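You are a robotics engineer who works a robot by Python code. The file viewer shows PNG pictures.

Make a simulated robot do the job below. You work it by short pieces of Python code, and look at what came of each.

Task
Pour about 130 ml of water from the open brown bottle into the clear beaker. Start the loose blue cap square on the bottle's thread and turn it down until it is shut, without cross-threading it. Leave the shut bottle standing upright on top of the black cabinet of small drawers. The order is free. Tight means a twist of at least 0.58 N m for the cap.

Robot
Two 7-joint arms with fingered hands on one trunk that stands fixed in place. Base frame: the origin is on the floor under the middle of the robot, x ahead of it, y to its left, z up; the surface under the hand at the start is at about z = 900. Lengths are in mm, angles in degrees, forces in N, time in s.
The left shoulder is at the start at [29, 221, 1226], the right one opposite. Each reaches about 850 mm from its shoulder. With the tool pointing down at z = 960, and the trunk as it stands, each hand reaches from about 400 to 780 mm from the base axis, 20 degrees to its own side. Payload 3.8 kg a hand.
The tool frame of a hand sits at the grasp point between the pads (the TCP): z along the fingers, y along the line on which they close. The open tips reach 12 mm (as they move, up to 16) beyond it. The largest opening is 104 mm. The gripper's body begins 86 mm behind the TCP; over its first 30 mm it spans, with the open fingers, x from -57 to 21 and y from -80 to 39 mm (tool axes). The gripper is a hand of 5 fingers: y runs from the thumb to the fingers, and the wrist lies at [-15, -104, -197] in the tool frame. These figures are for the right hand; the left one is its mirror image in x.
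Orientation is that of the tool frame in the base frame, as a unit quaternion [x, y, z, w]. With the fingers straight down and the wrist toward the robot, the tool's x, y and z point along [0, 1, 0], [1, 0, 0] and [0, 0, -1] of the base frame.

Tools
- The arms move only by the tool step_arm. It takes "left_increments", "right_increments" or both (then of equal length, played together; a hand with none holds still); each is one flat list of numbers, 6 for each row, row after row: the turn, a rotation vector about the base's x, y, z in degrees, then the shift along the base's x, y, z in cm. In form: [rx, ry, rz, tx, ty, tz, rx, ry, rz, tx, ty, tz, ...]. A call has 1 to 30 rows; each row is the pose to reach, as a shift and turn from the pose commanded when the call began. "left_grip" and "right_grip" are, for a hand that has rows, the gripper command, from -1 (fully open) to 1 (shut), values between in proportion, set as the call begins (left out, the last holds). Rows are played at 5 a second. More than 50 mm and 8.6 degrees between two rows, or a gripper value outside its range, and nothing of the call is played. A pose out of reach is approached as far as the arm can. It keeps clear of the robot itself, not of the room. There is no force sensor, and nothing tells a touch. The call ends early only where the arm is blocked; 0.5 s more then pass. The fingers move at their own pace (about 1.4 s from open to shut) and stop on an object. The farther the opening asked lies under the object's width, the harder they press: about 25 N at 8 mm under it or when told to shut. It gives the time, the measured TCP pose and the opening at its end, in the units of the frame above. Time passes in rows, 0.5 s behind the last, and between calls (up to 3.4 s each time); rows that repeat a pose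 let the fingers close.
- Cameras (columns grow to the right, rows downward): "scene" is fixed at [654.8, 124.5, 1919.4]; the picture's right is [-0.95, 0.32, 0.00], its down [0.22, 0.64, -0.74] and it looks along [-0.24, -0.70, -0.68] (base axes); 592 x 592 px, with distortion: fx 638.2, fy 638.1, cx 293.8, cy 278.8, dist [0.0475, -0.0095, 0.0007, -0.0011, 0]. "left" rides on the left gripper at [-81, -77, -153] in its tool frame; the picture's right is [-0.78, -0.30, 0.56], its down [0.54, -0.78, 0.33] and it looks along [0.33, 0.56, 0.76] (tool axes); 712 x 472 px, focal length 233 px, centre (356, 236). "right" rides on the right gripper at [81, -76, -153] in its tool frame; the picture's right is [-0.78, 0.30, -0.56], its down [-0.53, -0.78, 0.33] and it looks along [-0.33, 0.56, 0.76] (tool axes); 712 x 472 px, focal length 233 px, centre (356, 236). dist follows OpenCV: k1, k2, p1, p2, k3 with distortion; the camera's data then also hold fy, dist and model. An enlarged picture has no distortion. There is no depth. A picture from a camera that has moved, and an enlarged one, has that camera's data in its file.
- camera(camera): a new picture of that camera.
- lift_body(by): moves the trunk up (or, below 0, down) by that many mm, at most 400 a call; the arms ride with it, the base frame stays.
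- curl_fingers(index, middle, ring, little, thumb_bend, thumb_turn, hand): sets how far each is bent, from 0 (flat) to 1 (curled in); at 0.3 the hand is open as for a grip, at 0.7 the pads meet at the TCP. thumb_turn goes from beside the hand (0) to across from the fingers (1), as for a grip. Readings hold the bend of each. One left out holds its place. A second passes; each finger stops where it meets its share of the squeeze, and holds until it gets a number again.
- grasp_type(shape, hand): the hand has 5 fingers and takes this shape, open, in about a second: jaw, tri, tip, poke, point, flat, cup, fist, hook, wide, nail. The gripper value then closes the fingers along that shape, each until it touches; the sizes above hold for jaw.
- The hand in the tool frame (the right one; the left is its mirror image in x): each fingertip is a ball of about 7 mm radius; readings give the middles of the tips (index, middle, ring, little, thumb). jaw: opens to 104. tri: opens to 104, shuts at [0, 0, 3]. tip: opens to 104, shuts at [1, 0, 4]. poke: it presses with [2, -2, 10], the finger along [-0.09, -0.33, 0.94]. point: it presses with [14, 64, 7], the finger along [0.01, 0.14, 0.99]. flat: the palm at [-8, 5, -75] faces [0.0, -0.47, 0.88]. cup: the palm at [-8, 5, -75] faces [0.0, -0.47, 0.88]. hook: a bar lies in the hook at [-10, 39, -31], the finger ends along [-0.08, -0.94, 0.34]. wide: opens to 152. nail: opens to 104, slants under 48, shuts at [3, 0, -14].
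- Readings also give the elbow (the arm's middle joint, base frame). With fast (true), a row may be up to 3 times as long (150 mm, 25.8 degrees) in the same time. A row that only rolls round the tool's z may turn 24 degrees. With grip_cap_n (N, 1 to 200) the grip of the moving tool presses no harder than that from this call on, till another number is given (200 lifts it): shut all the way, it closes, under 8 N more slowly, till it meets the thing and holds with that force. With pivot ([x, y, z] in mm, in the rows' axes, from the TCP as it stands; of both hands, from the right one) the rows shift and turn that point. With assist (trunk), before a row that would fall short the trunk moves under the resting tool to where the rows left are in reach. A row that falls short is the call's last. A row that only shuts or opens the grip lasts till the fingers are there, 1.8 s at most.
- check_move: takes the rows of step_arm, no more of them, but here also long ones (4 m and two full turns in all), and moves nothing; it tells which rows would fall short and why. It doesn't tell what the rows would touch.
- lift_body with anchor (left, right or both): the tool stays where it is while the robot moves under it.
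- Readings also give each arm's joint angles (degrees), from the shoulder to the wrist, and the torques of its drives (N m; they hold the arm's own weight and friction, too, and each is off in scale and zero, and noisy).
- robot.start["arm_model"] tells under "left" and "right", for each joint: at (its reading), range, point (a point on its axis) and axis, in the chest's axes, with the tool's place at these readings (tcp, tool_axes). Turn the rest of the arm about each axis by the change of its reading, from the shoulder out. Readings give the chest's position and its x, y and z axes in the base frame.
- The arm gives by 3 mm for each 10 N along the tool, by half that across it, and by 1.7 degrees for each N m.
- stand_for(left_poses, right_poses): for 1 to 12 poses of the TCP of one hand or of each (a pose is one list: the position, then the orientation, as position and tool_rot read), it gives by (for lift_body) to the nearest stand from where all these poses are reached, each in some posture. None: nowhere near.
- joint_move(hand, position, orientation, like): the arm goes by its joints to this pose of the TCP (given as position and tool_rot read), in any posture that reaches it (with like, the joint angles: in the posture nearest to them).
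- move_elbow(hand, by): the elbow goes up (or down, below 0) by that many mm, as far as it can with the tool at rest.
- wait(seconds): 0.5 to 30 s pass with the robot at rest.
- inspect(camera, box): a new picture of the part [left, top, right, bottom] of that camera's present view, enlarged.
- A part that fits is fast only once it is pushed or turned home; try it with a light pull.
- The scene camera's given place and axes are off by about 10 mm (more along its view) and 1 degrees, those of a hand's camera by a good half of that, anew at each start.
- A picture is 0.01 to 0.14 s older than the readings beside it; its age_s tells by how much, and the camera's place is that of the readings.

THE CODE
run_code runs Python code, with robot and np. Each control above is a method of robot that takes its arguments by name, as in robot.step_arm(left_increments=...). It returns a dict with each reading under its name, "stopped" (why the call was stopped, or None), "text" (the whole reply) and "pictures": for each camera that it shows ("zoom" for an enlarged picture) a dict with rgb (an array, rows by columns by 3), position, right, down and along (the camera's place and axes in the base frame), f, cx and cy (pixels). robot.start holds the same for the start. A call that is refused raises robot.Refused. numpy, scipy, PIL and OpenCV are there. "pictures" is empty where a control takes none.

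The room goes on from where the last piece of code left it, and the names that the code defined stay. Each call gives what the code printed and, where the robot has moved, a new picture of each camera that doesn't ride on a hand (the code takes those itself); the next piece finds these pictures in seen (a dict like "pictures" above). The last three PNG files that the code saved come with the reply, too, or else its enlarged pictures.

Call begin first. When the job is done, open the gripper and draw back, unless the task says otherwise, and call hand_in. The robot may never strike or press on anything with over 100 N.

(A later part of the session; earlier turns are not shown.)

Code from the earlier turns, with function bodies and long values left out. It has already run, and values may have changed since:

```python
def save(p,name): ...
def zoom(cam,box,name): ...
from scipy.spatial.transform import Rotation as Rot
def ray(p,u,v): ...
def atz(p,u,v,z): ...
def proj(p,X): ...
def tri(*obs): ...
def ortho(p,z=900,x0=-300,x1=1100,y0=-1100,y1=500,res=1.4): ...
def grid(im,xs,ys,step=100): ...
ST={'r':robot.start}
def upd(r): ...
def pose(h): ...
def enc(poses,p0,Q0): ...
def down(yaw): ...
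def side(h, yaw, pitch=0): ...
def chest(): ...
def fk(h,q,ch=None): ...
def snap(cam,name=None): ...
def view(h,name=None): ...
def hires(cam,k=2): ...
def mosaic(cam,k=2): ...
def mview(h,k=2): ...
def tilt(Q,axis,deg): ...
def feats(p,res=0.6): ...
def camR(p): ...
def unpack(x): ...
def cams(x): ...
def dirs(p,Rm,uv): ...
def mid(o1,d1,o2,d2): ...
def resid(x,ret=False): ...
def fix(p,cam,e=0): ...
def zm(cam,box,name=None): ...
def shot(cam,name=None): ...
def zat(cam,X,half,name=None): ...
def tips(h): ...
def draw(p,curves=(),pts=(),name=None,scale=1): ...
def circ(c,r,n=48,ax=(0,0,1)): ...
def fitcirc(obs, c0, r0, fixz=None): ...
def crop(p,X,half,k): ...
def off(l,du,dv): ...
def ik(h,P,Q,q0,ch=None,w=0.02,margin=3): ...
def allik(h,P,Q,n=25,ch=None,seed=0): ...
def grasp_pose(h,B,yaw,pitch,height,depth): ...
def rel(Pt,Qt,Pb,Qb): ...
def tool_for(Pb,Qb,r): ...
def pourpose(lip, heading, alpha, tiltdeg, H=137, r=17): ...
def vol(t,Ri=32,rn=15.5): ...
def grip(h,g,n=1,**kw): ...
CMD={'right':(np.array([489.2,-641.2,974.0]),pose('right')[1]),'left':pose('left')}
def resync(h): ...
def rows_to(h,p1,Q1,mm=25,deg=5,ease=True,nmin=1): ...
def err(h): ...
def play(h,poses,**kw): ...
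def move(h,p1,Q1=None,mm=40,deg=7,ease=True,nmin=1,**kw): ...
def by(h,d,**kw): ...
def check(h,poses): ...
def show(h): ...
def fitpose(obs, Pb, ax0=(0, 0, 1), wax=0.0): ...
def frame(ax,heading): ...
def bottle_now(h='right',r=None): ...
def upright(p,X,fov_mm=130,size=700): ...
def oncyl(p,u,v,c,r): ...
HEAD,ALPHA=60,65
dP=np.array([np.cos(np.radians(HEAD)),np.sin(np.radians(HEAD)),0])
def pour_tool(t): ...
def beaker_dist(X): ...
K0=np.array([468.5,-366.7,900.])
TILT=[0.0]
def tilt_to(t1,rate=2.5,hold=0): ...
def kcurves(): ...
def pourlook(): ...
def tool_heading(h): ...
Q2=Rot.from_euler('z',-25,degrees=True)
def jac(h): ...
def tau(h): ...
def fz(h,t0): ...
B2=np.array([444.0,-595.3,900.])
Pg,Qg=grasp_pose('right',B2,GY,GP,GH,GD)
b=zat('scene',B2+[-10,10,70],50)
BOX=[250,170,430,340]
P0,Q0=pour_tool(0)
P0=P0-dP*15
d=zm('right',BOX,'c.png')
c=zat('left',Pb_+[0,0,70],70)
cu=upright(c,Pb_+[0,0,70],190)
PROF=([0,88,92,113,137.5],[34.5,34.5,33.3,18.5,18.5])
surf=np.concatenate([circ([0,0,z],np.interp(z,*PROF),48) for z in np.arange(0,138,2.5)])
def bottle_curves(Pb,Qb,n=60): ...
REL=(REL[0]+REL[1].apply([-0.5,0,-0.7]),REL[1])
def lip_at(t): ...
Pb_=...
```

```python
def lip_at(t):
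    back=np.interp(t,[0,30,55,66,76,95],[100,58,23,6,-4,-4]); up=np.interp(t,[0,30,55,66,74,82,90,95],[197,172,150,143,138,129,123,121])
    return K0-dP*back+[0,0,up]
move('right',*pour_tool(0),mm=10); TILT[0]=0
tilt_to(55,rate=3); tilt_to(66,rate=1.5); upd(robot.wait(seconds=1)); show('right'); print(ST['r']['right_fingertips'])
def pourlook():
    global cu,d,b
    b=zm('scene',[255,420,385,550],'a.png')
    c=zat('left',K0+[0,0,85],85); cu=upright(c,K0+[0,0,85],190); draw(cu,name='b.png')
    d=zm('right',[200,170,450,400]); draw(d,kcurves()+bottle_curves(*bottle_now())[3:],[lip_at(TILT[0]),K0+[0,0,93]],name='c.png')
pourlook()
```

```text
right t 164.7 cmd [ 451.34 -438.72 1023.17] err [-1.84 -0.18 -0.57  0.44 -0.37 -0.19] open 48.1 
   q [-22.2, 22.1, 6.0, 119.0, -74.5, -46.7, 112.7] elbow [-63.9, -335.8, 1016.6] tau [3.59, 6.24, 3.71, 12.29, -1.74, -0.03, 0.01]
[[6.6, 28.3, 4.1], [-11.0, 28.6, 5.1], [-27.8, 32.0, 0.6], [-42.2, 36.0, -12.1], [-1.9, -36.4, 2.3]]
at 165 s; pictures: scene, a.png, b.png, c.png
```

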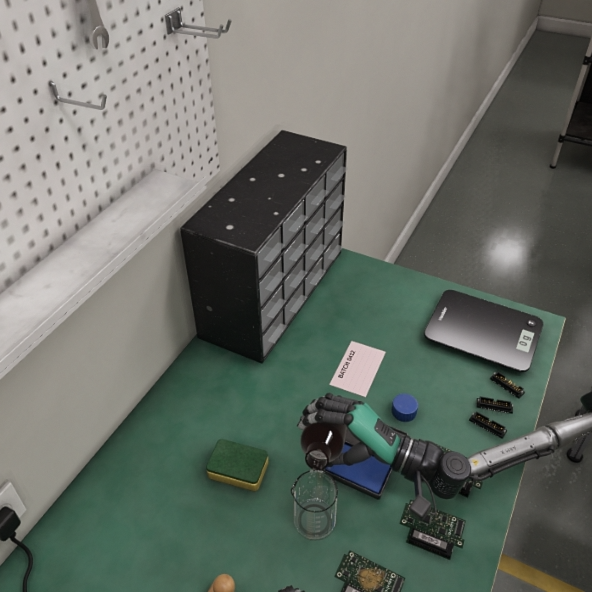

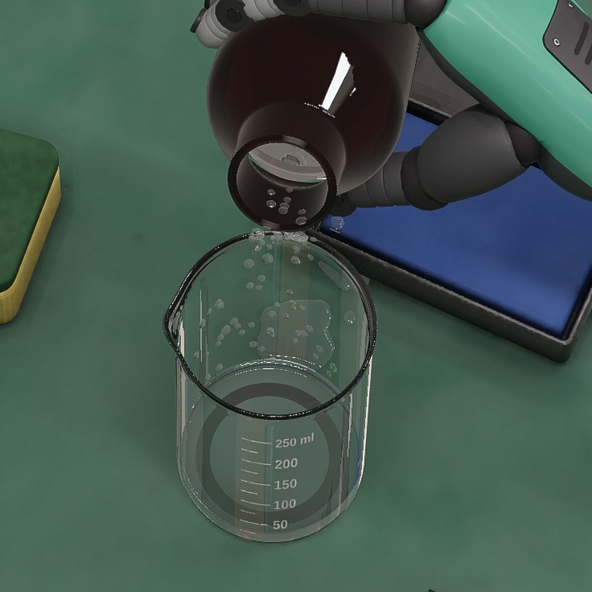

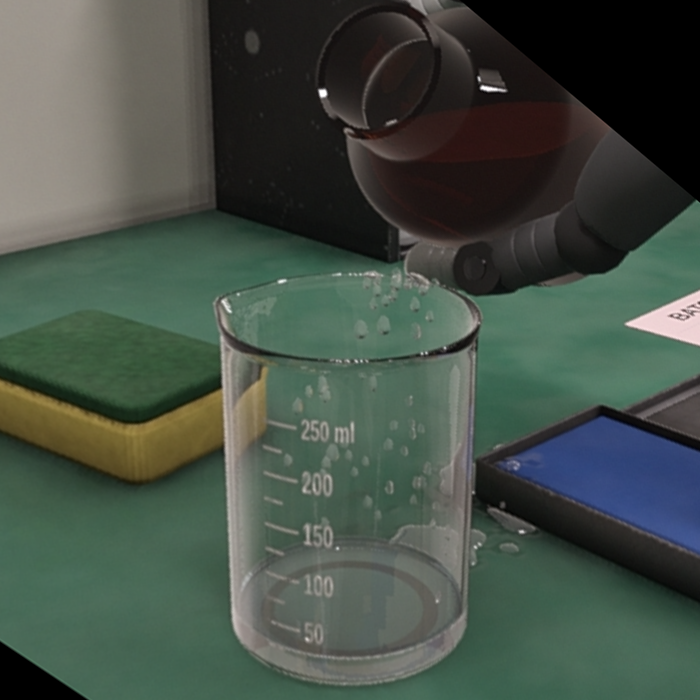

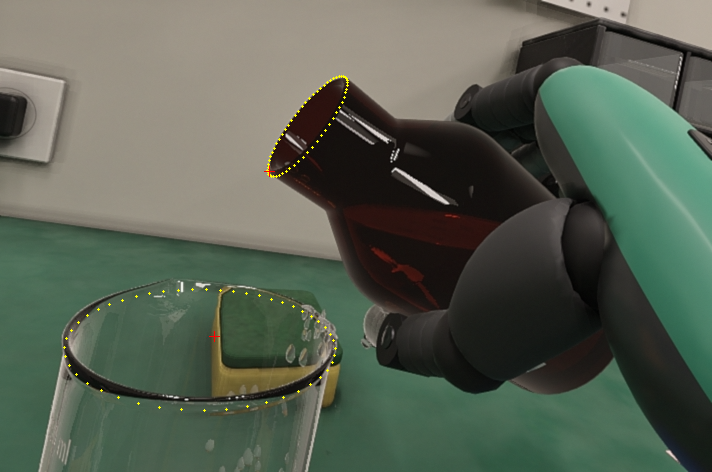

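```python
zs=np.arange(4.25,137.5,0.5); rin=np.interp(zs,[4,88,92,112,137.5],[32.2,32.2,31,15.7,15.7]); RN=15.7
def volh(t,h):
    t=np.radians(t); x0=RN-((137.5-zs)*np.cos(t)+h)/np.sin(t)
    x0=np.clip(x0/rin,-1,1); return float(np.sum(rin*rin*(np.arccos(x0)-x0*np.sqrt(1-x0*x0)))*0.5/1000)
from scipy.optimize import brentq
def head(t,V): return brentq(lambda h:volh(t,h)-V,-80,60)
def Qw(h,Cd=0.6):
    if h<=0: return 0
    y=(np.arange(30)+.5)/30*h; return Cd*np.sum(2*np.sqrt(np.clip(y*(2*RN-y),0,None))*np.sqrt(2*9810*(h-y)))*h/30/1000
def simulate(t_start,rows,V,Cd=0.6,h0=1.5,dth=0,verbose=False):
    T=np.arange(len(rows)+1)*0.2; th=np.concatenate([[t_start],rows]); V0=V; log=[]
    for t in np.arange(0,T[-1]+0.5,0.02):
        a=np.interp(t,T,th)+dth; h=head(a,V); q=Qw(h-h0,Cd); V-=q*0.02; log.append((t,a,h,q,V0-V))
    if verbose: print(np.array(log)[::10].round(1))
    return V0-V
V0=(69-4)*np.pi*32.2**2/1000; print(V0,head(66,V0),[ (t,round(volh(t,0))) for t in range(72,94,2)])
def burst(t0,t1,t2,n,end=64,up=3.5,dn=5):
    r=list(np.linspace(t0,t1,int(np.ceil((t1-t0)/up))+1)[1:])+list(np.linspace(t1,t2,n+1)[1:])
    return r+list(np.linspace(t2,end,int(np.ceil((t2-end)/dn))+1)[1:])
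rw=burst(70,83,88,13); print(len(rw),simulate(70,rw,V0,verbose=True))
for kw in (dict(Cd=0.4),dict(Cd=1.0,h0=0),dict(h0=3),dict(dth=1.5),dict(dth=-1.5),dict(Cd=1.0,h0=0,dth=1.5)): print(kw,round(simulate(70,rw,V0,**kw)))
tilt_to(70,rate=1); upd(robot.wait(seconds=1)); pourlook(); print(head(70,V0))
```

```text
211.72638025162271 -11.181668100304137 [(72, 230), (74, 211), (76, 192), (78, 173), (80, 154), (82, 134), (84, 115), (86, 97), (88, 79), (90, 62), (92, 46)]
[[  0.   70.   -5.5   0.    0. ]
 [  0.2  73.2  -1.    0.    0. ]
 [  0.4  76.5   3.4   1.3   0.1]
 [  0.6  79.8   7.6  13.1   1.4]
 [  0.8  83.   11.3  32.8   6.1]
 [  1.   83.4  11.   30.6  12.5]
 [  1.2  83.8  10.7  28.7  18.4]
 [  1.4  84.2  10.4  27.2  23.9]
 [  1.6  84.5  10.2  26.   29.2]
 [  1.8  84.9  10.   24.9  34.3]
 [  2.   85.3   9.9  24.1  39.2]
 [  2.2  85.7   9.7  23.3  43.9]
 [  2.4  86.1   9.6  22.7  48.5]
 [  2.6  86.5   9.5  22.1  53. ]
 [  2.8  86.8   9.4  21.7  57.4]
 [  3.   87.2   9.3  21.2  61.7]
 [  3.2  87.6   9.3  20.9  65.9]
 [  3.4  88.    9.2  20.6  70. ]
 [  3.6  83.2   2.5   0.4  71.4]
 [  3.8  78.4  -4.3   0.   71.4]
 [  4.   73.6 -11.4   0.   71.4]
 [  4.2  68.8 -18.6   0.   71.4]
 [  4.4  64.  -25.7   0.   71.4]
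 [  4.6  64.  -25.7   0.   71.4]
 [  4.8  64.  -25.7   0.   71.4]]
22 71.40057825992449
{'Cd': 0.4} 60
{'Cd': 1.0, 'h0': 0} 94
{'h0': 3} 62
{'dth': 1.5} 85
{'dth': -1.5} 58
{'Cd': 1.0, 'h0': 0, 'dth': 1.5} 108
-5.5315361451816205
at 167 s; pictures: scene, a.png, b.png, c.png
```

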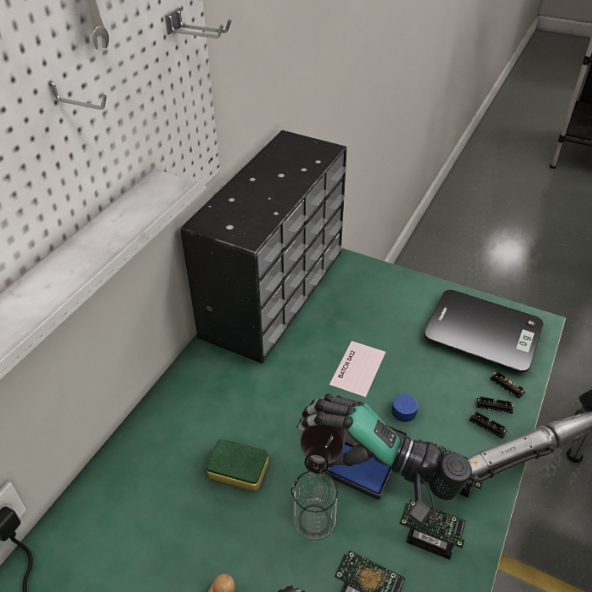

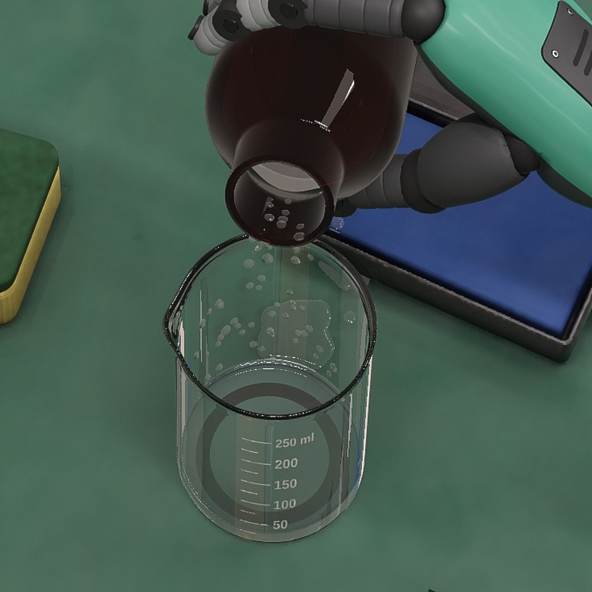

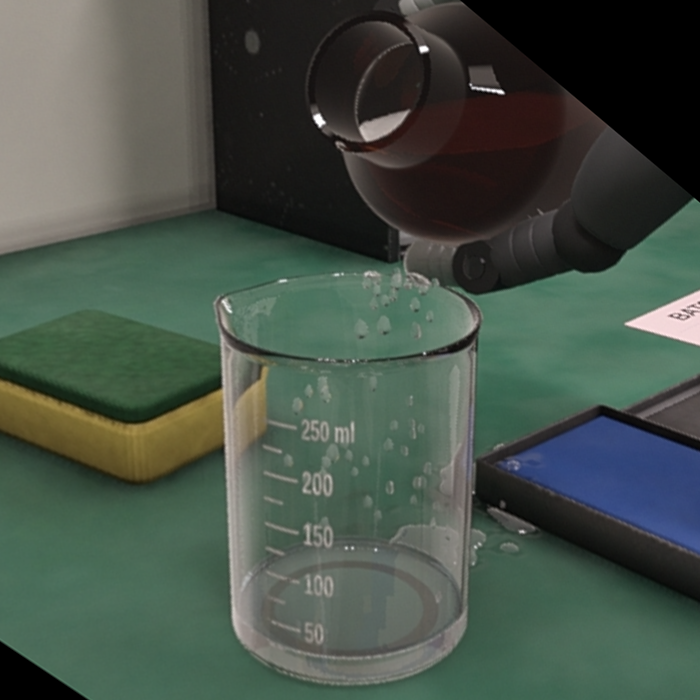

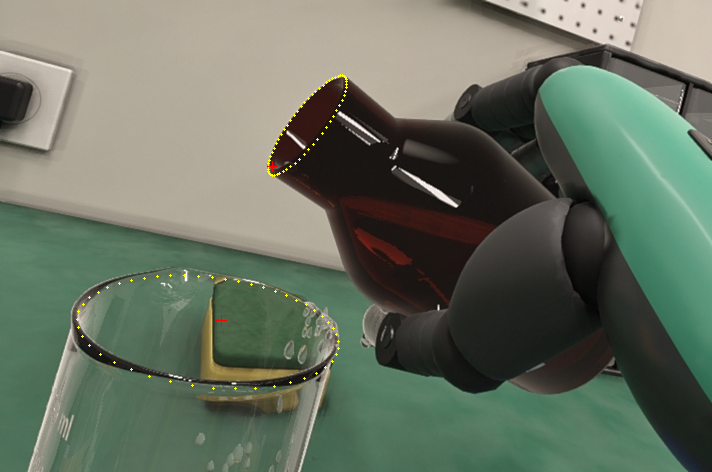

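```python
def tool_at(t,back=None):
    lip=lip_at(t)
    if back is not None: lip=K0-dP*back+[0,0,lip[2]-900]
    return tool_for(*pourpose(lip,HEAD,ALPHA,t),REL)
def do_burst(rw):
    k=int(np.argmax(rw)); poses=[tool_at(t,2.0) if i<=k else tool_at(t) for i,t in enumerate(rw)]
    tx=check('right',poses); print(tx[:60])
    if not tx.startswith('every'): return
    t0=ST['r']['time_s']; ok=play('right',poses); TILT[0]=rw[-1]; print('ok',ok,'took',ST['r']['time_s']-t0,'rows',len(rw))
rw1=burst(70,82.3,88,14,end=66,up=3.1,dn=5.6); print(np.round(rw1,1),simulate(70,rw1,V0))
do_burst(rw1); upd(robot.wait(seconds=3)); show('right'); pourlook()
```

```text
[73.1 76.2 79.2 82.3 82.7 83.1 83.5 83.9 84.3 84.7 85.2 85.6 86.  86.4 86.8 87.2 87.6 88.  82.5 77.  71.5 66. ] 70.9699975565758
every row is in reach
right fingertips at the last pose, as 
ok True took 4.899999999999977 rows 22
right t 174.8 cmd [ 451.34 -438.72 1023.17] err [-1.94 -1.38 -0.57  0.3   0.03  0.13] open 48.6 
   q [-22.4, 22.1, 6.2, 119.1, -74.2, -46.3, 112.2] elbow [-64.1, -336.8, 1017.2] tau [3.28, 5.96, 3.65, 11.78, -1.62, -0.02, 0.0]
at 175 s; pictures: scene, a.png, b.png, c.png
```

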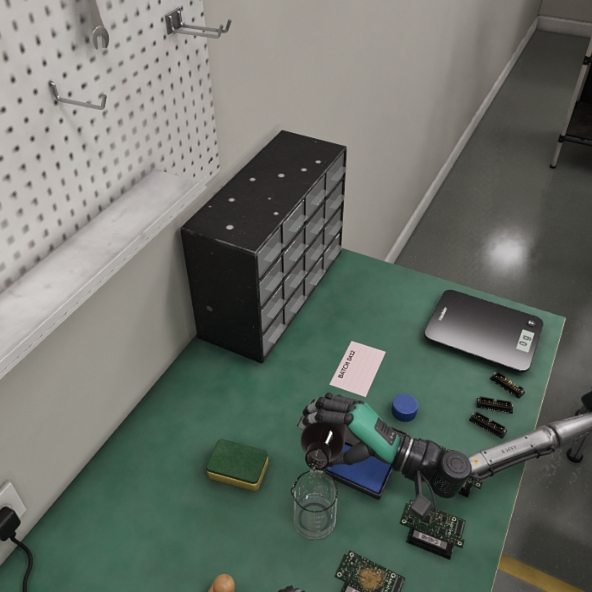

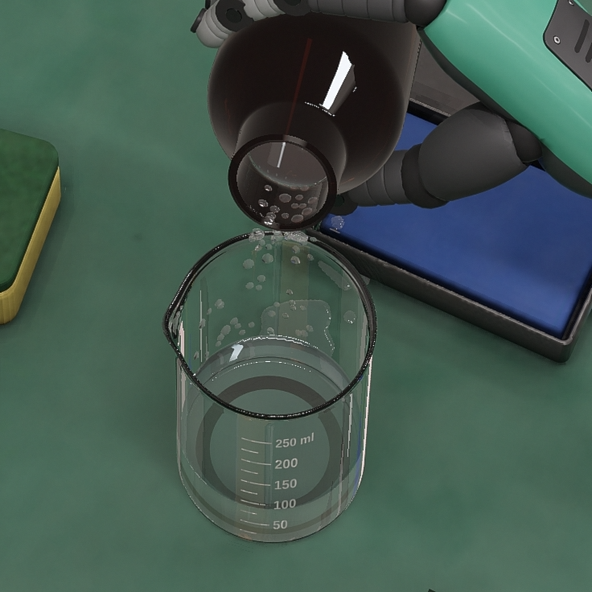

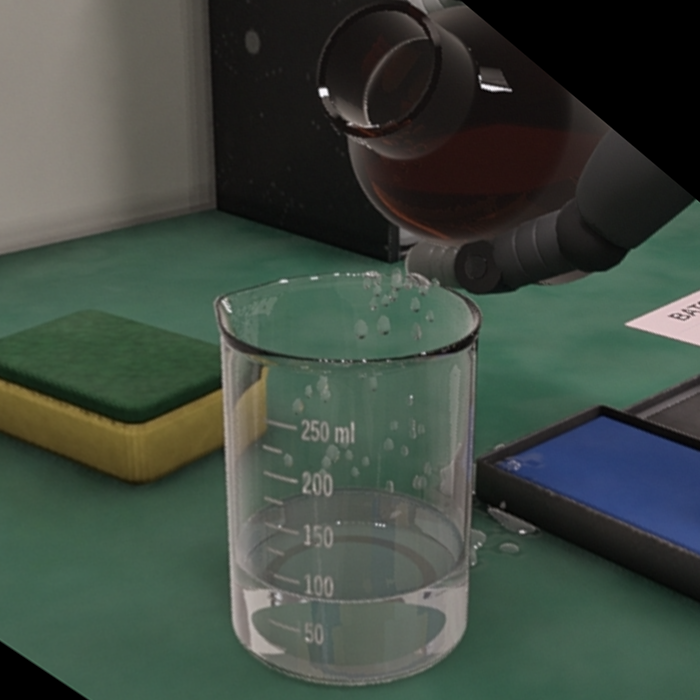

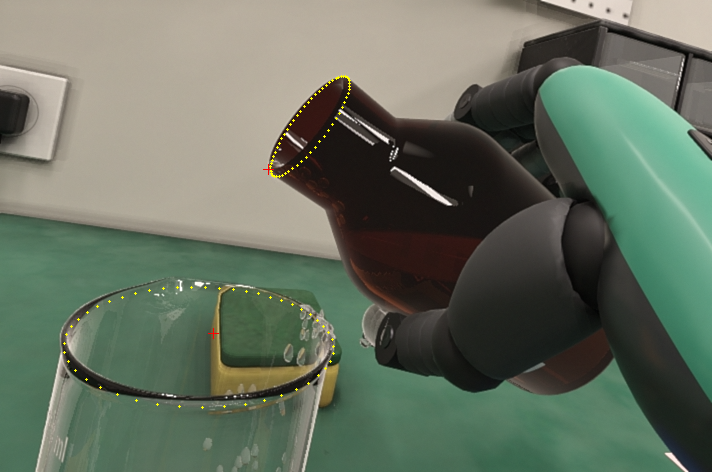

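```python
def readlevel():
    global cu,c
    X=K0+[8,28,30]; c=zat('left',X,39.4); cu=upright(c,X,70); draw(cu,name='b.png')
readlevel()
```

```text
at 175 s; pictures: b.png
```

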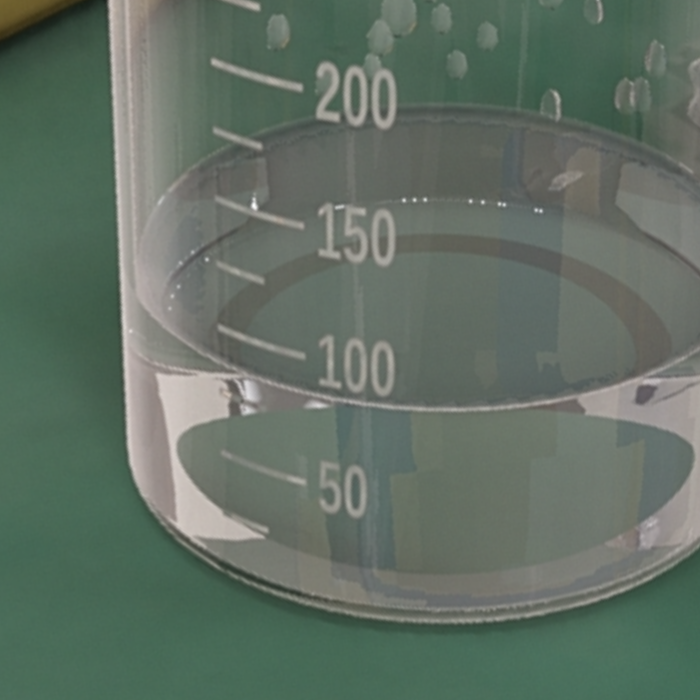

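```python
for uv in ((305,396),(250,381),(430,409)): print(oncyl(cu,*uv,K0,32.2)[2].round(1),end=' ')
print('marks',[oncyl(cu,304,v,K0,33.6)[2].round(1) for v in (483,357,227)])
poured=60
fits=[dict(Cd=brentq(lambda x:simulate(70,rw1,V0,Cd=x)-poured,0.2,0.8,xtol=.003)),dict(h0=brentq(lambda x:simulate(70,rw1,V0,h0=x)-poured,1,6,xtol=.02)),dict(dth=brentq(lambda x:simulate(70,rw1,V0,dth=x)-poured,-3,1,xtol=.02)),
      dict(h0=0,Cd=brentq(lambda x:simulate(70,rw1,V0,Cd=x,h0=0)-poured,0.1,0.8,xtol=.003))]
print(fits); V1=V0-poured; print('head at 76',head(76,V1))
for t1,t2,n in ((88.5,93,10),(88.5,93.5,11),(89,93.5,10),(89,94,11)):
    rw=burst(76,t1,t2,n,end=72,up=3.3,dn=5.6); print(t1,t2,n,[round(simulate(76,rw,V1,**k),1) for k in fits])
simulate(76,burst(76,88.5,93.5,11,end=72,up=3.3,dn=5.6),V1,verbose=True,**fits[0])
```

```text
925.4 925.0 926.0 marks [np.float64(915.9), np.float64(930.9), np.float64(945.7)]
[{'Cd': 0.4035904337484511}, {'h0': 3.1690092427579133}, {'dth': -1.259540711804714}, {'h0': 0, 'Cd': 0.29879750522555726}]
head at 76 -6.065278560556463
88.5 93 10 [np.float64(45.8), np.float64(45.9), np.float64(46.0), np.float64(45.7)]
88.5 93.5 11 [np.float64(50.1), np.float64(50.2), np.float64(50.4), np.float64(49.9)]
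89 93.5 10 [np.float64(49.2), np.float64(49.6), np.float64(49.8), np.float64(48.9)]
89 94 11 [np.float64(53.6), np.float64(54.1), np.float64(54.3), np.float64(53.2)]
[[  0.   76.   -6.1   0.    0. ]
 [  0.2  79.1  -1.5   0.    0. ]
 [  0.4  82.2   2.8   0.4   0. ]
 [  0.6  85.4   7.    7.1   0.7]
 [  0.8  88.5  10.8  19.7   3.4]
 [  1.   89.   10.8  19.9   7.4]
 [  1.2  89.4  10.9  20.1  11.4]
 [  1.4  89.9  10.9  20.3  15.5]
 [  1.6  90.3  10.9  20.4  19.5]
 [  1.8  90.8  11.   20.5  23.6]
 [  2.   91.2  11.   20.6  27.7]
 [  2.2  91.7  11.   20.7  31.9]
 [  2.4  92.1  11.   20.7  36. ]
 [  2.6  92.6  11.   20.8  40.2]
 [  2.8  93.   11.   20.8  44.3]
 [  3.   93.5  11.   20.7  48.5]
 [  3.2  88.1   3.6   1.1  50.1]
 [  3.4  82.8  -4.    0.   50.1]
 [  3.6  77.4 -12.    0.   50.1]
 [  3.8  72.  -20.2   0.   50.1]
 [  4.   72.  -20.2   0.   50.1]
 [  4.2  72.  -20.2   0.   50.1]]
at 175 s; pictures: none, as the robot has not moved
```

```python
tilt_to(76,rate=1.2); upd(robot.wait(seconds=1.5))
d=zm('right',[200,170,450,400]); draw(d,kcurves()+bottle_curves(*bottle_now())[3:],name='c0.png')
tp=np.array(ST['r']['right_fingertips']); print(tp.tolist(),ST['r']['right_opening'])
if abs(ST['r']['right_opening']-48.3)<2:
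    rw2=burst(76,88.5,93.4,11,end=72,up=3.3,dn=5.6); print([round(simulate(76,rw2,V1,**k),1) for k in fits])
    do_burst(rw2); upd(robot.wait(seconds=3)); show('right'); pourlook(); readlevel()
```

```text
[[6.6, 28.3, 4.1], [-11.2, 28.6, 2.8], [-28.2, 30.3, -0.7], [-43.2, 35.0, -13.3], [-0.2, -36.0, 2.0]] 48.7
[np.float64(49.7), np.float64(49.7), np.float64(49.9), np.float64(49.5)]
every row is in reach
right fingertips at the last pose, as 
ok True took 5.699999999999989 rows 19
right t 187.2 cmd [ 453.48 -435.01 1026.32] err [-2.48 -0.39 -0.52  0.19 -0.21 -0.1 ] open 47.9 
   q [-21.9, 23.0, 5.2, 119.1, -75.5, -46.7, 107.5] elbow [-62.4, -337.1, 1019.0] tau [3.3, 6.21, 3.49, 11.55, -1.55, -0.07, 0.0]
at 187 s; pictures: scene, a.png, c.png, b.png
```

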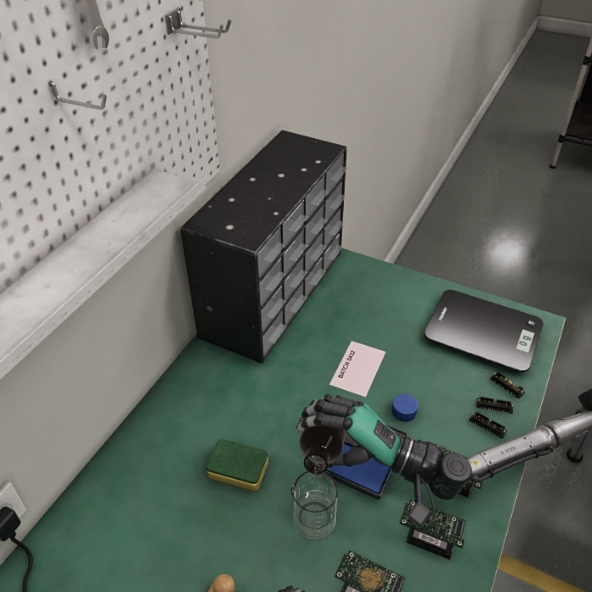

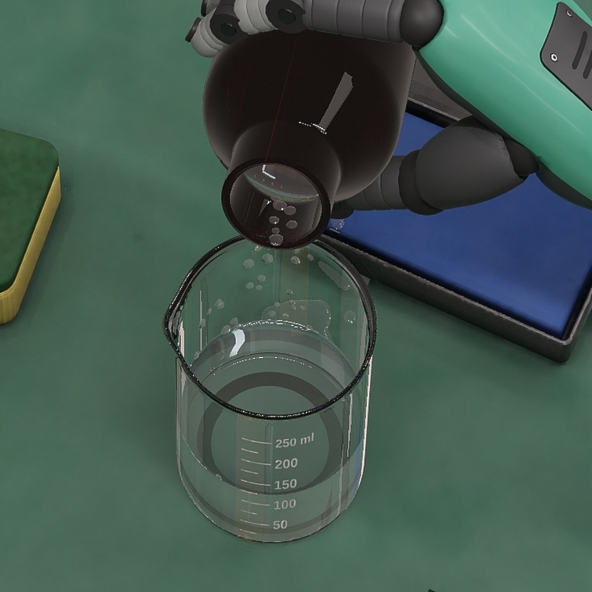

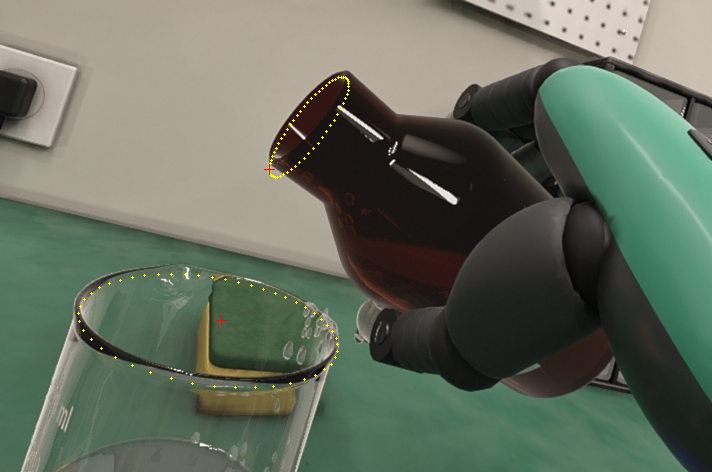

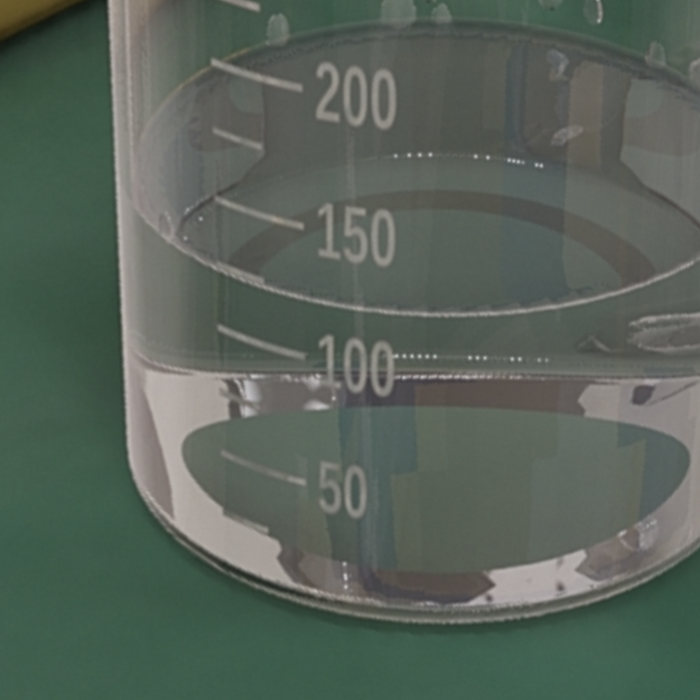

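```python
lv=np.mean([oncyl(cu,*uv,K0,32.4)[2] for uv in ((305,298),(250,282),(430,315))]); print(lv,100+(lv-930.9)/14.9*50,'bottom',oncyl(cu,430,622,K0,33.2))
p2=39.5; V2=V1-p2
f2=[]
for k in fits[:3]:
    k=dict(k); d0=k.pop('dth',0)
    k['dth']=brentq(lambda x:simulate(76,rw2,V1,dth=x,**k)-p2,-6,1,xtol=.02); f2.append(k)
print(f2)
for pk,n in ((91.5,4),(92,3),(92,4),(92.5,3),(92.5,4)):
    rw=burst(80,pk-0.01,pk,n,end=74,up=3.2,dn=4.8); print(pk,n,[round(simulate(80,rw,V2,**k),1) for k in f2],'if 1.4 s longer',round(simulate(80,burst(80,pk-0.01,pk,n+7,end=74,up=3.2,dn=4.8),V2,**f2[0]),1))
print(head(80,V2))
```

```text
936.8977063492927 120.12653137346538 bottom [ 467.84 -333.51  900.68]
[{'Cd': 0.4035904337484511, 'dth': -1.4393614502939946}, {'h0': 3.1690092427579133, 'dth': -1.3374158316393918}, {'dth': -2.6114142588002554}]
91.5 4 [np.float64(7.5), np.float64(6.0), np.float64(6.0)] if 1.4 s longer 14.6
92 3 [np.float64(7.5), np.float64(6.4), np.float64(6.3)] if 1.4 s longer 16.3
92 4 [np.float64(9.0), np.float64(7.7), np.float64(7.7)] if 1.4 s longer 17.3
92.5 3 [np.float64(8.9), np.float64(7.9), np.float64(7.9)] if 1.4 s longer 18.9
92.5 4 [np.float64(10.7), np.float64(9.5), np.float64(9.5)] if 1.4 s longer 20.0
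-6.3457418167069095
at 187 s; pictures: none, as the robot has not moved
```

```python
tilt_to(80,rate=1.2); upd(robot.wait(seconds=1.5)); print(ST['r']['right_opening'])
rw3=burst(80,92.49,92.5,4,end=74,up=3.2,dn=4.8)
poses=[tool_at(t,-1.0) if i<=7 else tool_at(t) for i,t in enumerate(rw3)]
t0=ST['r']['time_s']; ok=play('right',poses); TILT[0]=rw3[-1]; print(ok,ST['r']['time_s']-t0,len(rw3))
upd(robot.wait(seconds=3)); show('right'); pourlook(); readlevel()
```

```text
47.9
True 2.8000000000000114 12
right t 196.5 cmd [ 454.27 -433.63 1027.41] err [-1.47  1.03 -1.11 -0.16 -0.19 -0.21] open 47.9 
   q [-21.7, 23.3, 4.7, 119.2, -76.1, -47.0, 105.7] elbow [-62.1, -339.2, 1016.3] tau [3.22, 6.08, 3.66, 11.59, -1.56, -0.11, -0.02]
at 197 s; pictures: scene, a.png, c.png, b.png
```

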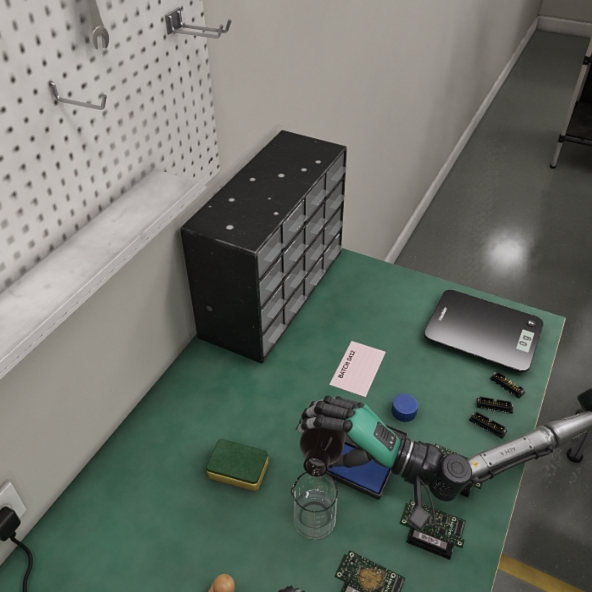

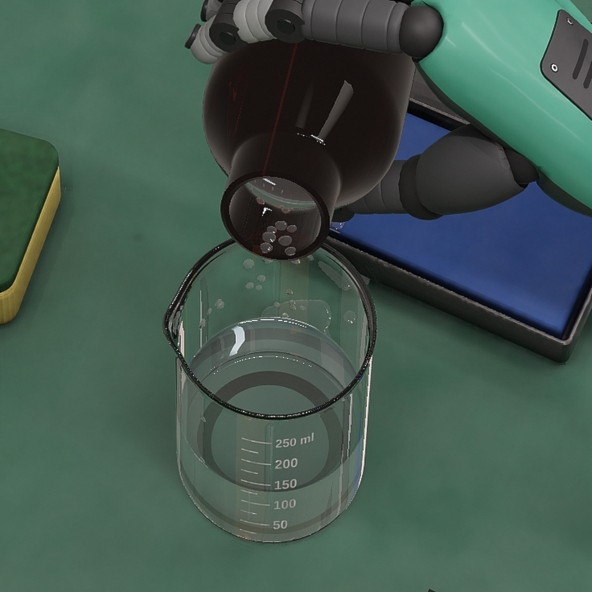

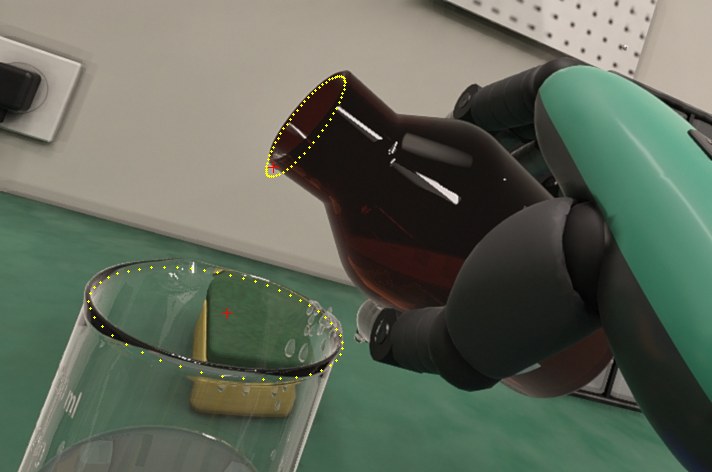

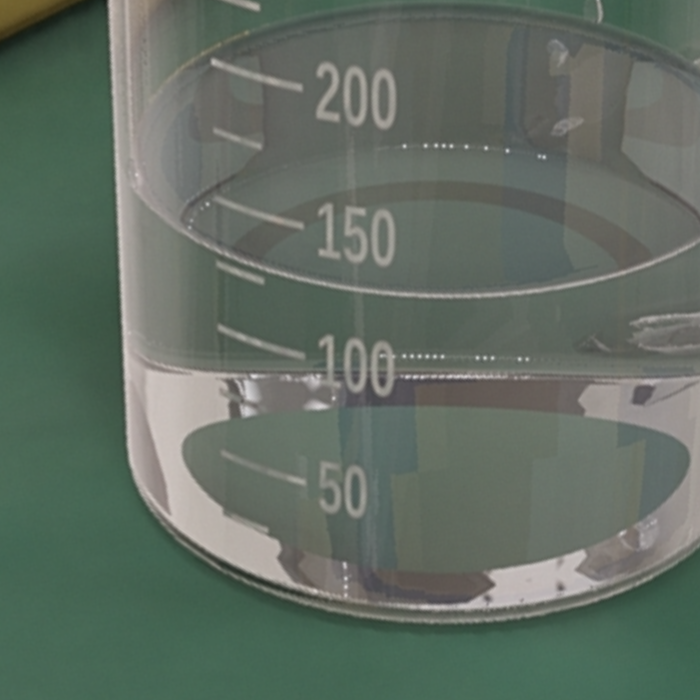

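```python
tilt_to(0,rate=3.5); show('right')
d=zm('right',BOX,'c.png'); Pb_,Qb_=bottle_now()
c=zat('left',Pb_+[0,0,70],70); cu=upright(c,Pb_+[0,0,70],190); draw(cu,name='b.png')
def yawrange(h,P,q0,ch=None):
    out={}
    for sg in (1,-1):
        q=q0.copy()
        for y in range(0,sg*200,sg*15):
            q,e=ik(h,np.array(P,float),down(y),q,ch,w=0.01,margin=5)
            if e>1.5: break
            out[y]=q.round(0)
    return out
for P in ([540,-225,1030],[360,-160,1030]):
    o=yawrange('right',P,np.array([70,80,-60,110,80,-70,30.])); print(P,min(o),max(o))
    for y in sorted(o)[::2]: print('  ',y,o[y],fk('right',o[y])[2][3].round(0))
```

```text
right t 201.4 cmd [ 432.66 -471.07 1029.6 ] err [-1.36 -0.73 -0.6   0.14 -0.04 -0.07] open 47.9 
   q [-23.7, 11.7, 18.9, 123.5, -45.2, -37.6, 147.8] elbow [-77.2, -290.1, 1005.3] tau [2.53, 6.18, 2.56, 12.39, -1.17, 0.82, -0.02]
[540, -225, 1030] -150 150
   -150 [ 103.    6. -141.   36.  130. -109.  167.] [ 312. -233. 1307.]
   -120 [  99.   20. -113.   59.   92. -110.  155.] [ 303. -295. 1297.]
   -90 [  92.   31.  -98.   79.   66. -110.  135.] [ 286. -346. 1270.]
   -60 [  69.   38.  -68.   95.   36. -110.  103.] [ 252. -379. 1188.]
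   -30 [ 68.  49. -69. 105.  39. -90.  80.] [ 219. -423. 1197.]
   0 [ 67.  58. -68. 107.  50. -69.  50.] [ 186. -454. 1209.]
   30 [ 66.  60. -65. 100.  73. -57.   8.] [ 178. -460. 1211.]
   60 [ 65.  55. -60.  86.  96. -65. -37.] [ 195. -445. 1202.]
   90 [ 69.  44. -59.  68. 105. -84. -71.] [ 236. -406. 1199.]
   120 [  77.   31.  -63.   47.  104. -104. -102.] [ 279. -349. 1219.]
   150 [  95.   12. -133.   21.  152. -110. -145.] [ 311. -261. 1269.]
Traceback (most recent call last):
  File "code57", line 15, in <module>
    o=yawrange('right',P,np.array([70,80,-60,110,80,-70,30.])); print(P,min(o),max(o))
                                                                        ~~~^^^
ValueError: min() iterable argument is empty
at 201 s; pictures: scene, c.png, b.png
```

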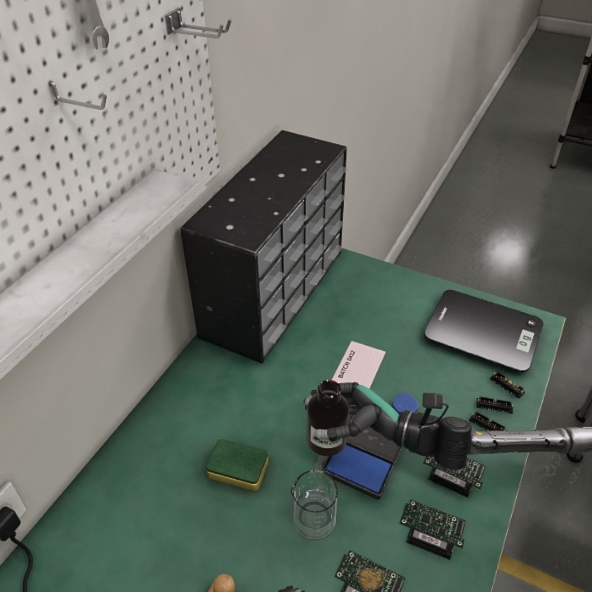

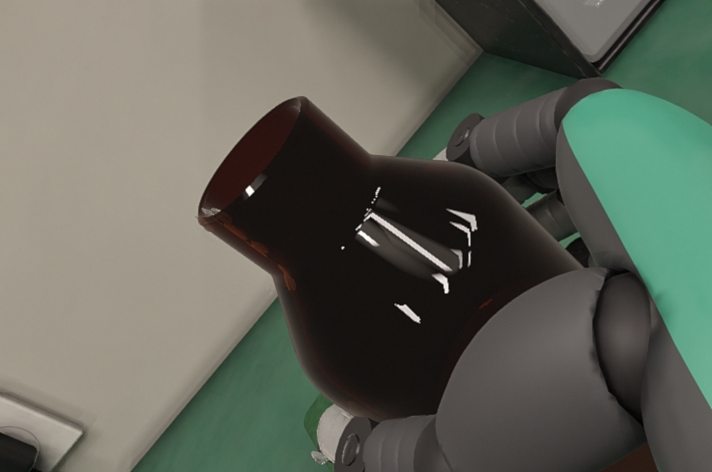

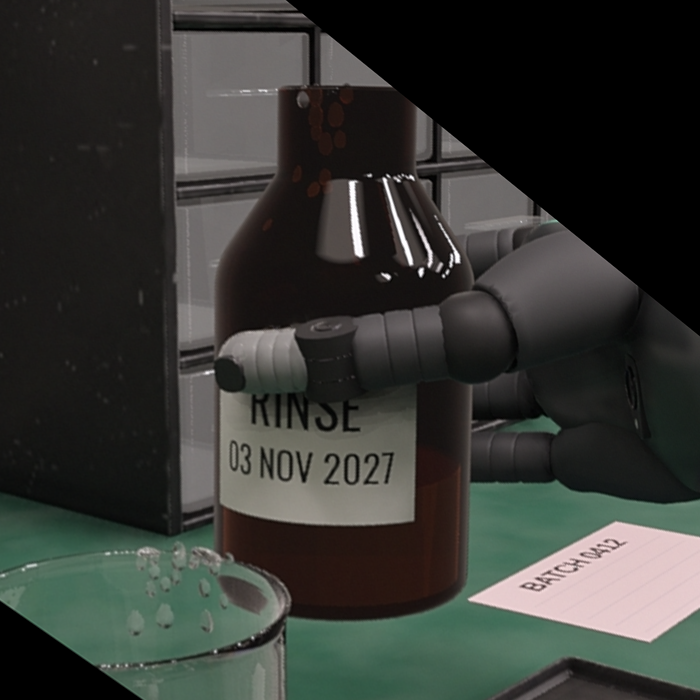

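```python
by('left',[0,0,130],mm=30); move('left',[520,40,1200],down(-45)); show('left')
B3=np.array([540,-225,900.]); Q3=Rot.from_euler('z',15,degrees=True)
Pb_,Qb_=bottle_now()
way=[(CMD['right'][0]+[0,0,85],CMD['right'][1]),tool_for(B3+[0,0,140],Q3,REL),tool_for(B3,Q3,REL)]
print(check('right',way))
for P,Q in way:
    q,e=ik('right',P,Q,np.array(ST['r']['right_joint angles'])); print(q,e,fk('right',q)[2][[3,5]].round(0).tolist())
PgL,QgL=grasp_pose('left',B3,-58,14,68,22)
for q,e in allik('left',PgL,QgL,14): print(q,e)
```

```text
left t 205.6 cmd [ 520.   40. 1200.] err [-1.   -0.6   0.8  -0.11 -0.04  0.28] open 103.8 
   q [84.7, 33.9, -60.6, 95.2, 77.4, -79.6, 12.8] elbow [274.6, 364.1, 1258.2] tau [14.66, -0.16, 9.12, -1.5, -0.02, 0.56, -0.03]
every row is in reach
right fingertips at the last pose, as now bent (base frame): [[572.0, -246.0, 974.0], [571.0, -247.0, 958.0], [566.0, -251.0, 941.0], [553.0, -257.0, 928.0], [555.0, -186.0, 972.0]]
[-22.11  20.24  21.55 133.96 -29.75 -50.79 137.11] 0.00951005673435683 [[-65.0, -332.0, 1018.0], [245.0, -350.0, 1127.0]]
[  2.55   3.37 -10.59 119.95 -44.55 -49.32 126.06] 0.008796962414269131 [[52.0, -233.0, 984.0], [345.0, -170.0, 1122.0]]
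[ -4.15  -0.6   -7.81 101.05 -70.7  -31.97 154.87] 0.01721487265238043 [[18.0, -214.0, 982.0], [345.0, -170.0, 982.0]]
[ 21.91 -20.   -42.32  61.85 -66.37 -27.91 150.02] [ 132.03  102.37 1031.63]
[ 21.93 -20.   -42.35  61.84 113.65  27.92 -29.96] [ 132.1   102.36 1031.67]
[ 21.93 -20.   -42.35  61.84 113.65  27.92 -29.96] [ 132.1   102.36 1031.67]
[ 21.93 -20.   -42.35  61.84 113.64  27.92 -29.96] [ 132.11  102.36 1031.67]
[ 41.26  -7.99 -73.09  61.85 -45.04 -44.55 169.  ] [ 207.46  152.34 1060.51]
[  64.09   -7.81 -106.03   61.85  -21.81  -55.86 -169.  ] [ 268.58  153.11 1135.19]
[  71.5   -10.7  -117.09   61.86  -13.45  -58.   -160.98] [ 279.6   140.84 1164.68]
at 206 s; pictures: scene
```

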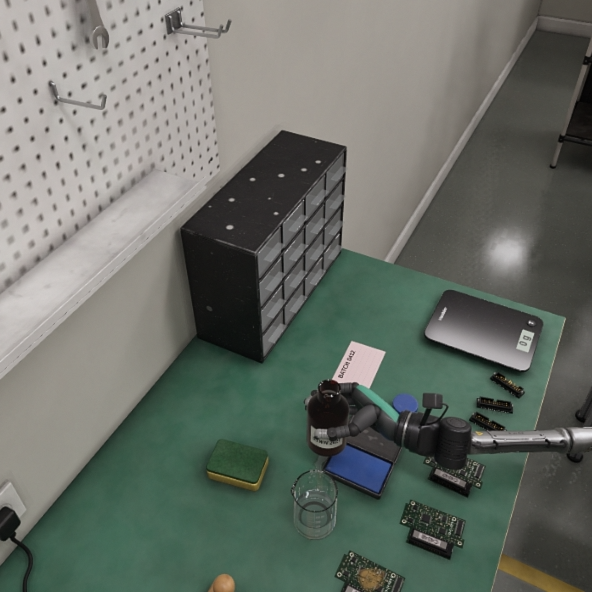

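```python
B3=np.array([545,-200,900.]); Q3=Rot.from_euler('z',12,degrees=True)
way=[(CMD['right'][0]+[0,0,85],CMD['right'][1]),tool_for(B3+[0,0,140],Q3,REL),tool_for(B3+[0,0,25],Q3,REL),tool_for(B3,Q3,REL)]
t=check('right',way); print(t)
if t.startswith('every'):
    ok=move('right',*way[0],mm=25) and move('right',*way[1],mm=25,deg=4)
    show('right')
    if ok: move('right',*way[2],mm=20); show('right')
    c=zat('left',B3+[-60,0,40],110,'b.png'); shot('right','c.png')
```

```text
every row is in reach
right fingertips at the last pose, as now bent (base frame): [[576.0, -223.0, 974.0], [575.0, -223.0, 958.0], [569.0, -227.0, 941.0], [556.0, -233.0, 928.0], [562.0, -162.0, 972.0]]
right t 211.3 cmd [ 567.56 -196.29 1109.6 ] err [-0.26  1.19  0.2   0.33  0.1  -0.17] open 46.2 
   q [9.6, 13.6, -22.9, 117.2, -48.4, -63.8, 139.9] elbow [85.8, -280.5, 995.6] tau [7.52, 0.19, 2.45, 11.39, -1.48, 1.1, 0.02]
right t 213.8 cmd [ 567.56 -196.29  994.6 ] err [-1.06  0.79 -0.5   0.49  0.12 -0.18] open 46.1 
   q [3.9, 14.1, -25.2, 102.7, -62.1, -54.8, 160.7] elbow [54.5, -278.7, 988.7] tau [7.02, 0.04, 1.65, 12.11, -1.58, 0.49, 0.04]
at 214 s; pictures: scene, b.png, c.png
```

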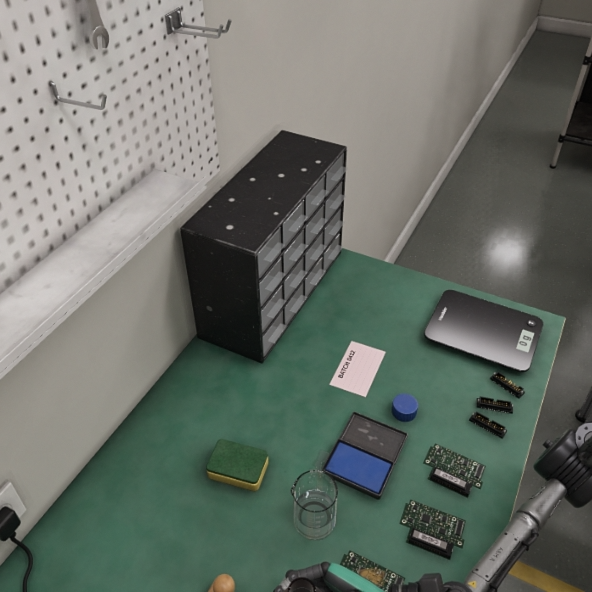

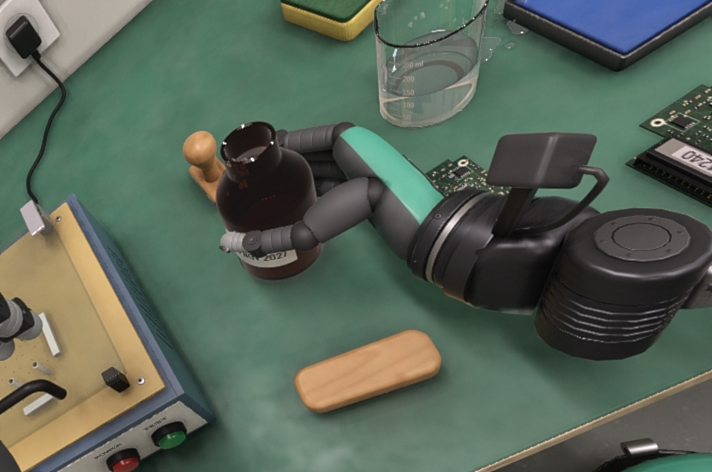

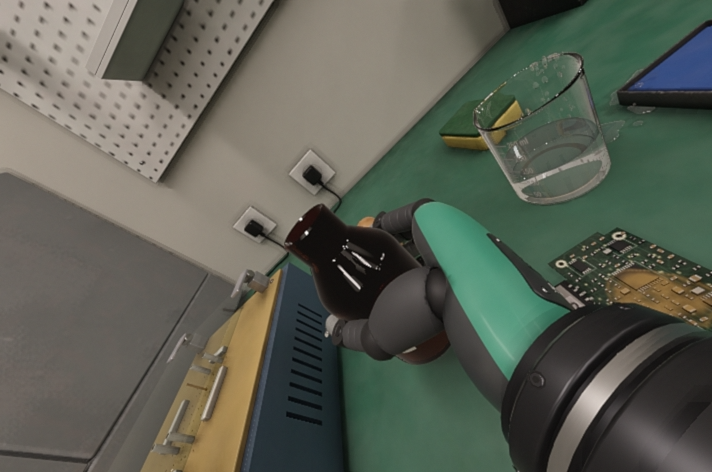

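```python
Pb_,Qb_=bottle_now(); cv=bottle_curves(Pb_,Qb_)
d=zm('right',[260,180,470,380]); draw(d,cv,name='c.png')
c=zat('left',Pb_+[0,0,70],50); cu=upright(c,Pb_+[0,0,70],190); draw(cu,cv,name='b.png');
```

```text
at 214 s; pictures: c.png, b.png
```

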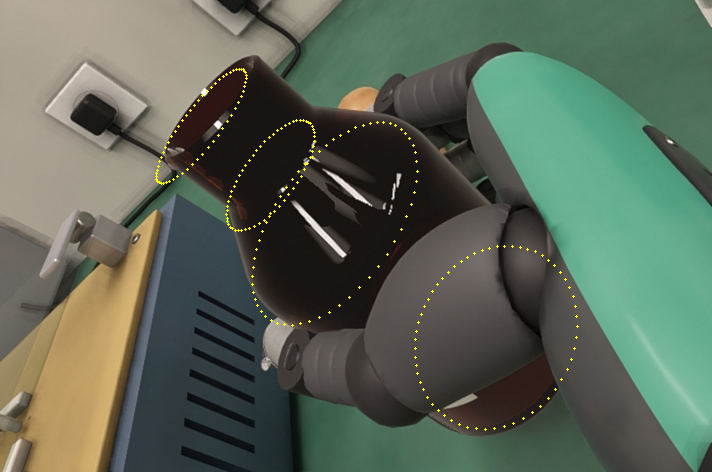

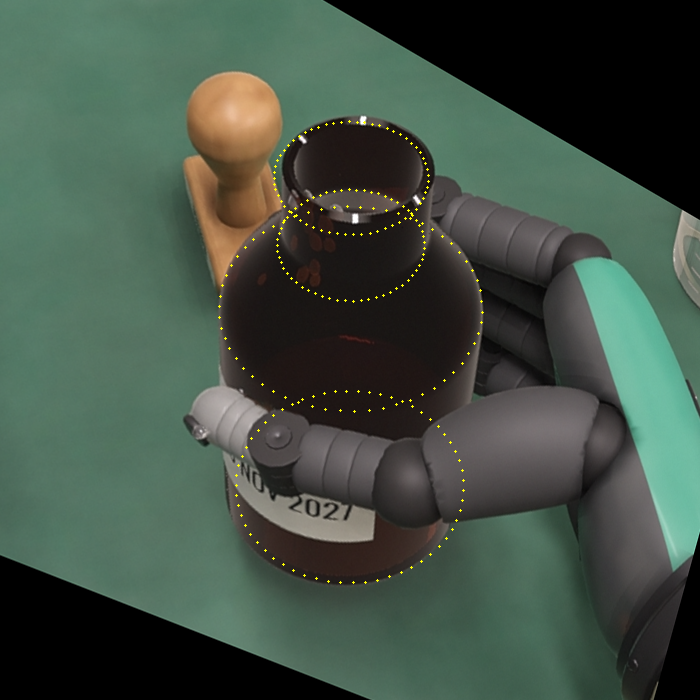

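```python
Pb,ax,res=fitpose([(d,137.5,18.5,[(163,160),(178,122),(212,80),(250,55),(245,95),(205,145),(170,168)]),(d,3,34.3,[(440,427),(480,436),(525,420),(555,385)]),
  (cu,137.5,18.5,[(282,168),(358,116),(435,170),(357,223)]),(cu,3,34.3,[(335,586),(250,548),(420,550),(290,577),(385,574)])],Pb_)
print(Pb,Pb_,ax.round(3).tolist(),res,np.degrees(np.arccos(ax[2])))
REL=rel(*pose('right'),Pb,frame(ax,12))
move('right',*tool_for(B3+[0,0,7],Q3,REL),mm=6,deg=2); show('right')
def fz5(h,t0):
    J=jac(h)[:,2]; w=1/np.array([.35,.3,.25,.25,.04,.04,.03])**2; return -float((w*J)@(tau(h)-t0)/((w*J)@J))
by('right',[0,0,-1]); t0=tau('right')
for i in range(9):
    by('right',[0,0,-1.3]); f=fz5('right',t0); print(round(CMD['right'][0][2],1),round(f,1),tau('right'))
    if f>3.0: break
c=zat('left',B3+[-30,0,50],75); cu=upright(c,B3+[-30,0,50],280); draw(cu,bottle_curves(B3,Q3),name='b.png');
```

```text
[ 546.31 -194.53  924.86] [ 543.78 -198.55  924.52] [-0.019, -0.066, 0.998] [-0.6  0.2  0.8  1.3 -0.1  0.2  0.2  0.   0.4  1.   0.7  0.4 -0.4 -0.4  0.3  0.2 -0.6 -1.5  0.2 -0.9  0.   0. ] 3.927151528378309
right t 215.0 cmd [ 566.51 -196.4   975.76] err [-0.91 -0.4  -1.76  0.36  0.18 -0.15] open 46.1 
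   q [3.9, 14.2, -26.1, 99.7, -64.9, -54.6, 161.3] elbow [54.5, -278.7, 988.7] tau [7.42, 0.24, 2.09, 11.88, -1.77, 0.45, 0.07]
973.5 -0.3 [ 7.31  0.16  2.02 11.91 -1.81  0.45  0.05]
972.2 -0.7 [ 7.5   0.16  1.94 12.1  -1.87  0.46  0.05]
970.9 -0.1 [ 6.58  0.26  1.73 12.45 -1.8   0.26  0.08]
969.6 -0.1 [ 7.06  0.36  1.88 11.87 -1.78  0.4   0.07]
968.3 1.6 [ 7.02  0.24  2.11 10.99 -1.49  0.37 -0.07]
967.0 2.2 [ 6.03 -0.04  1.39 10.59 -1.44  0.26  0.  ]
965.7 5.8 [ 5.29  0.52  1.48  8.83 -0.75  0.3  -0.1 ]
at 219 s; pictures: scene, b.png
```

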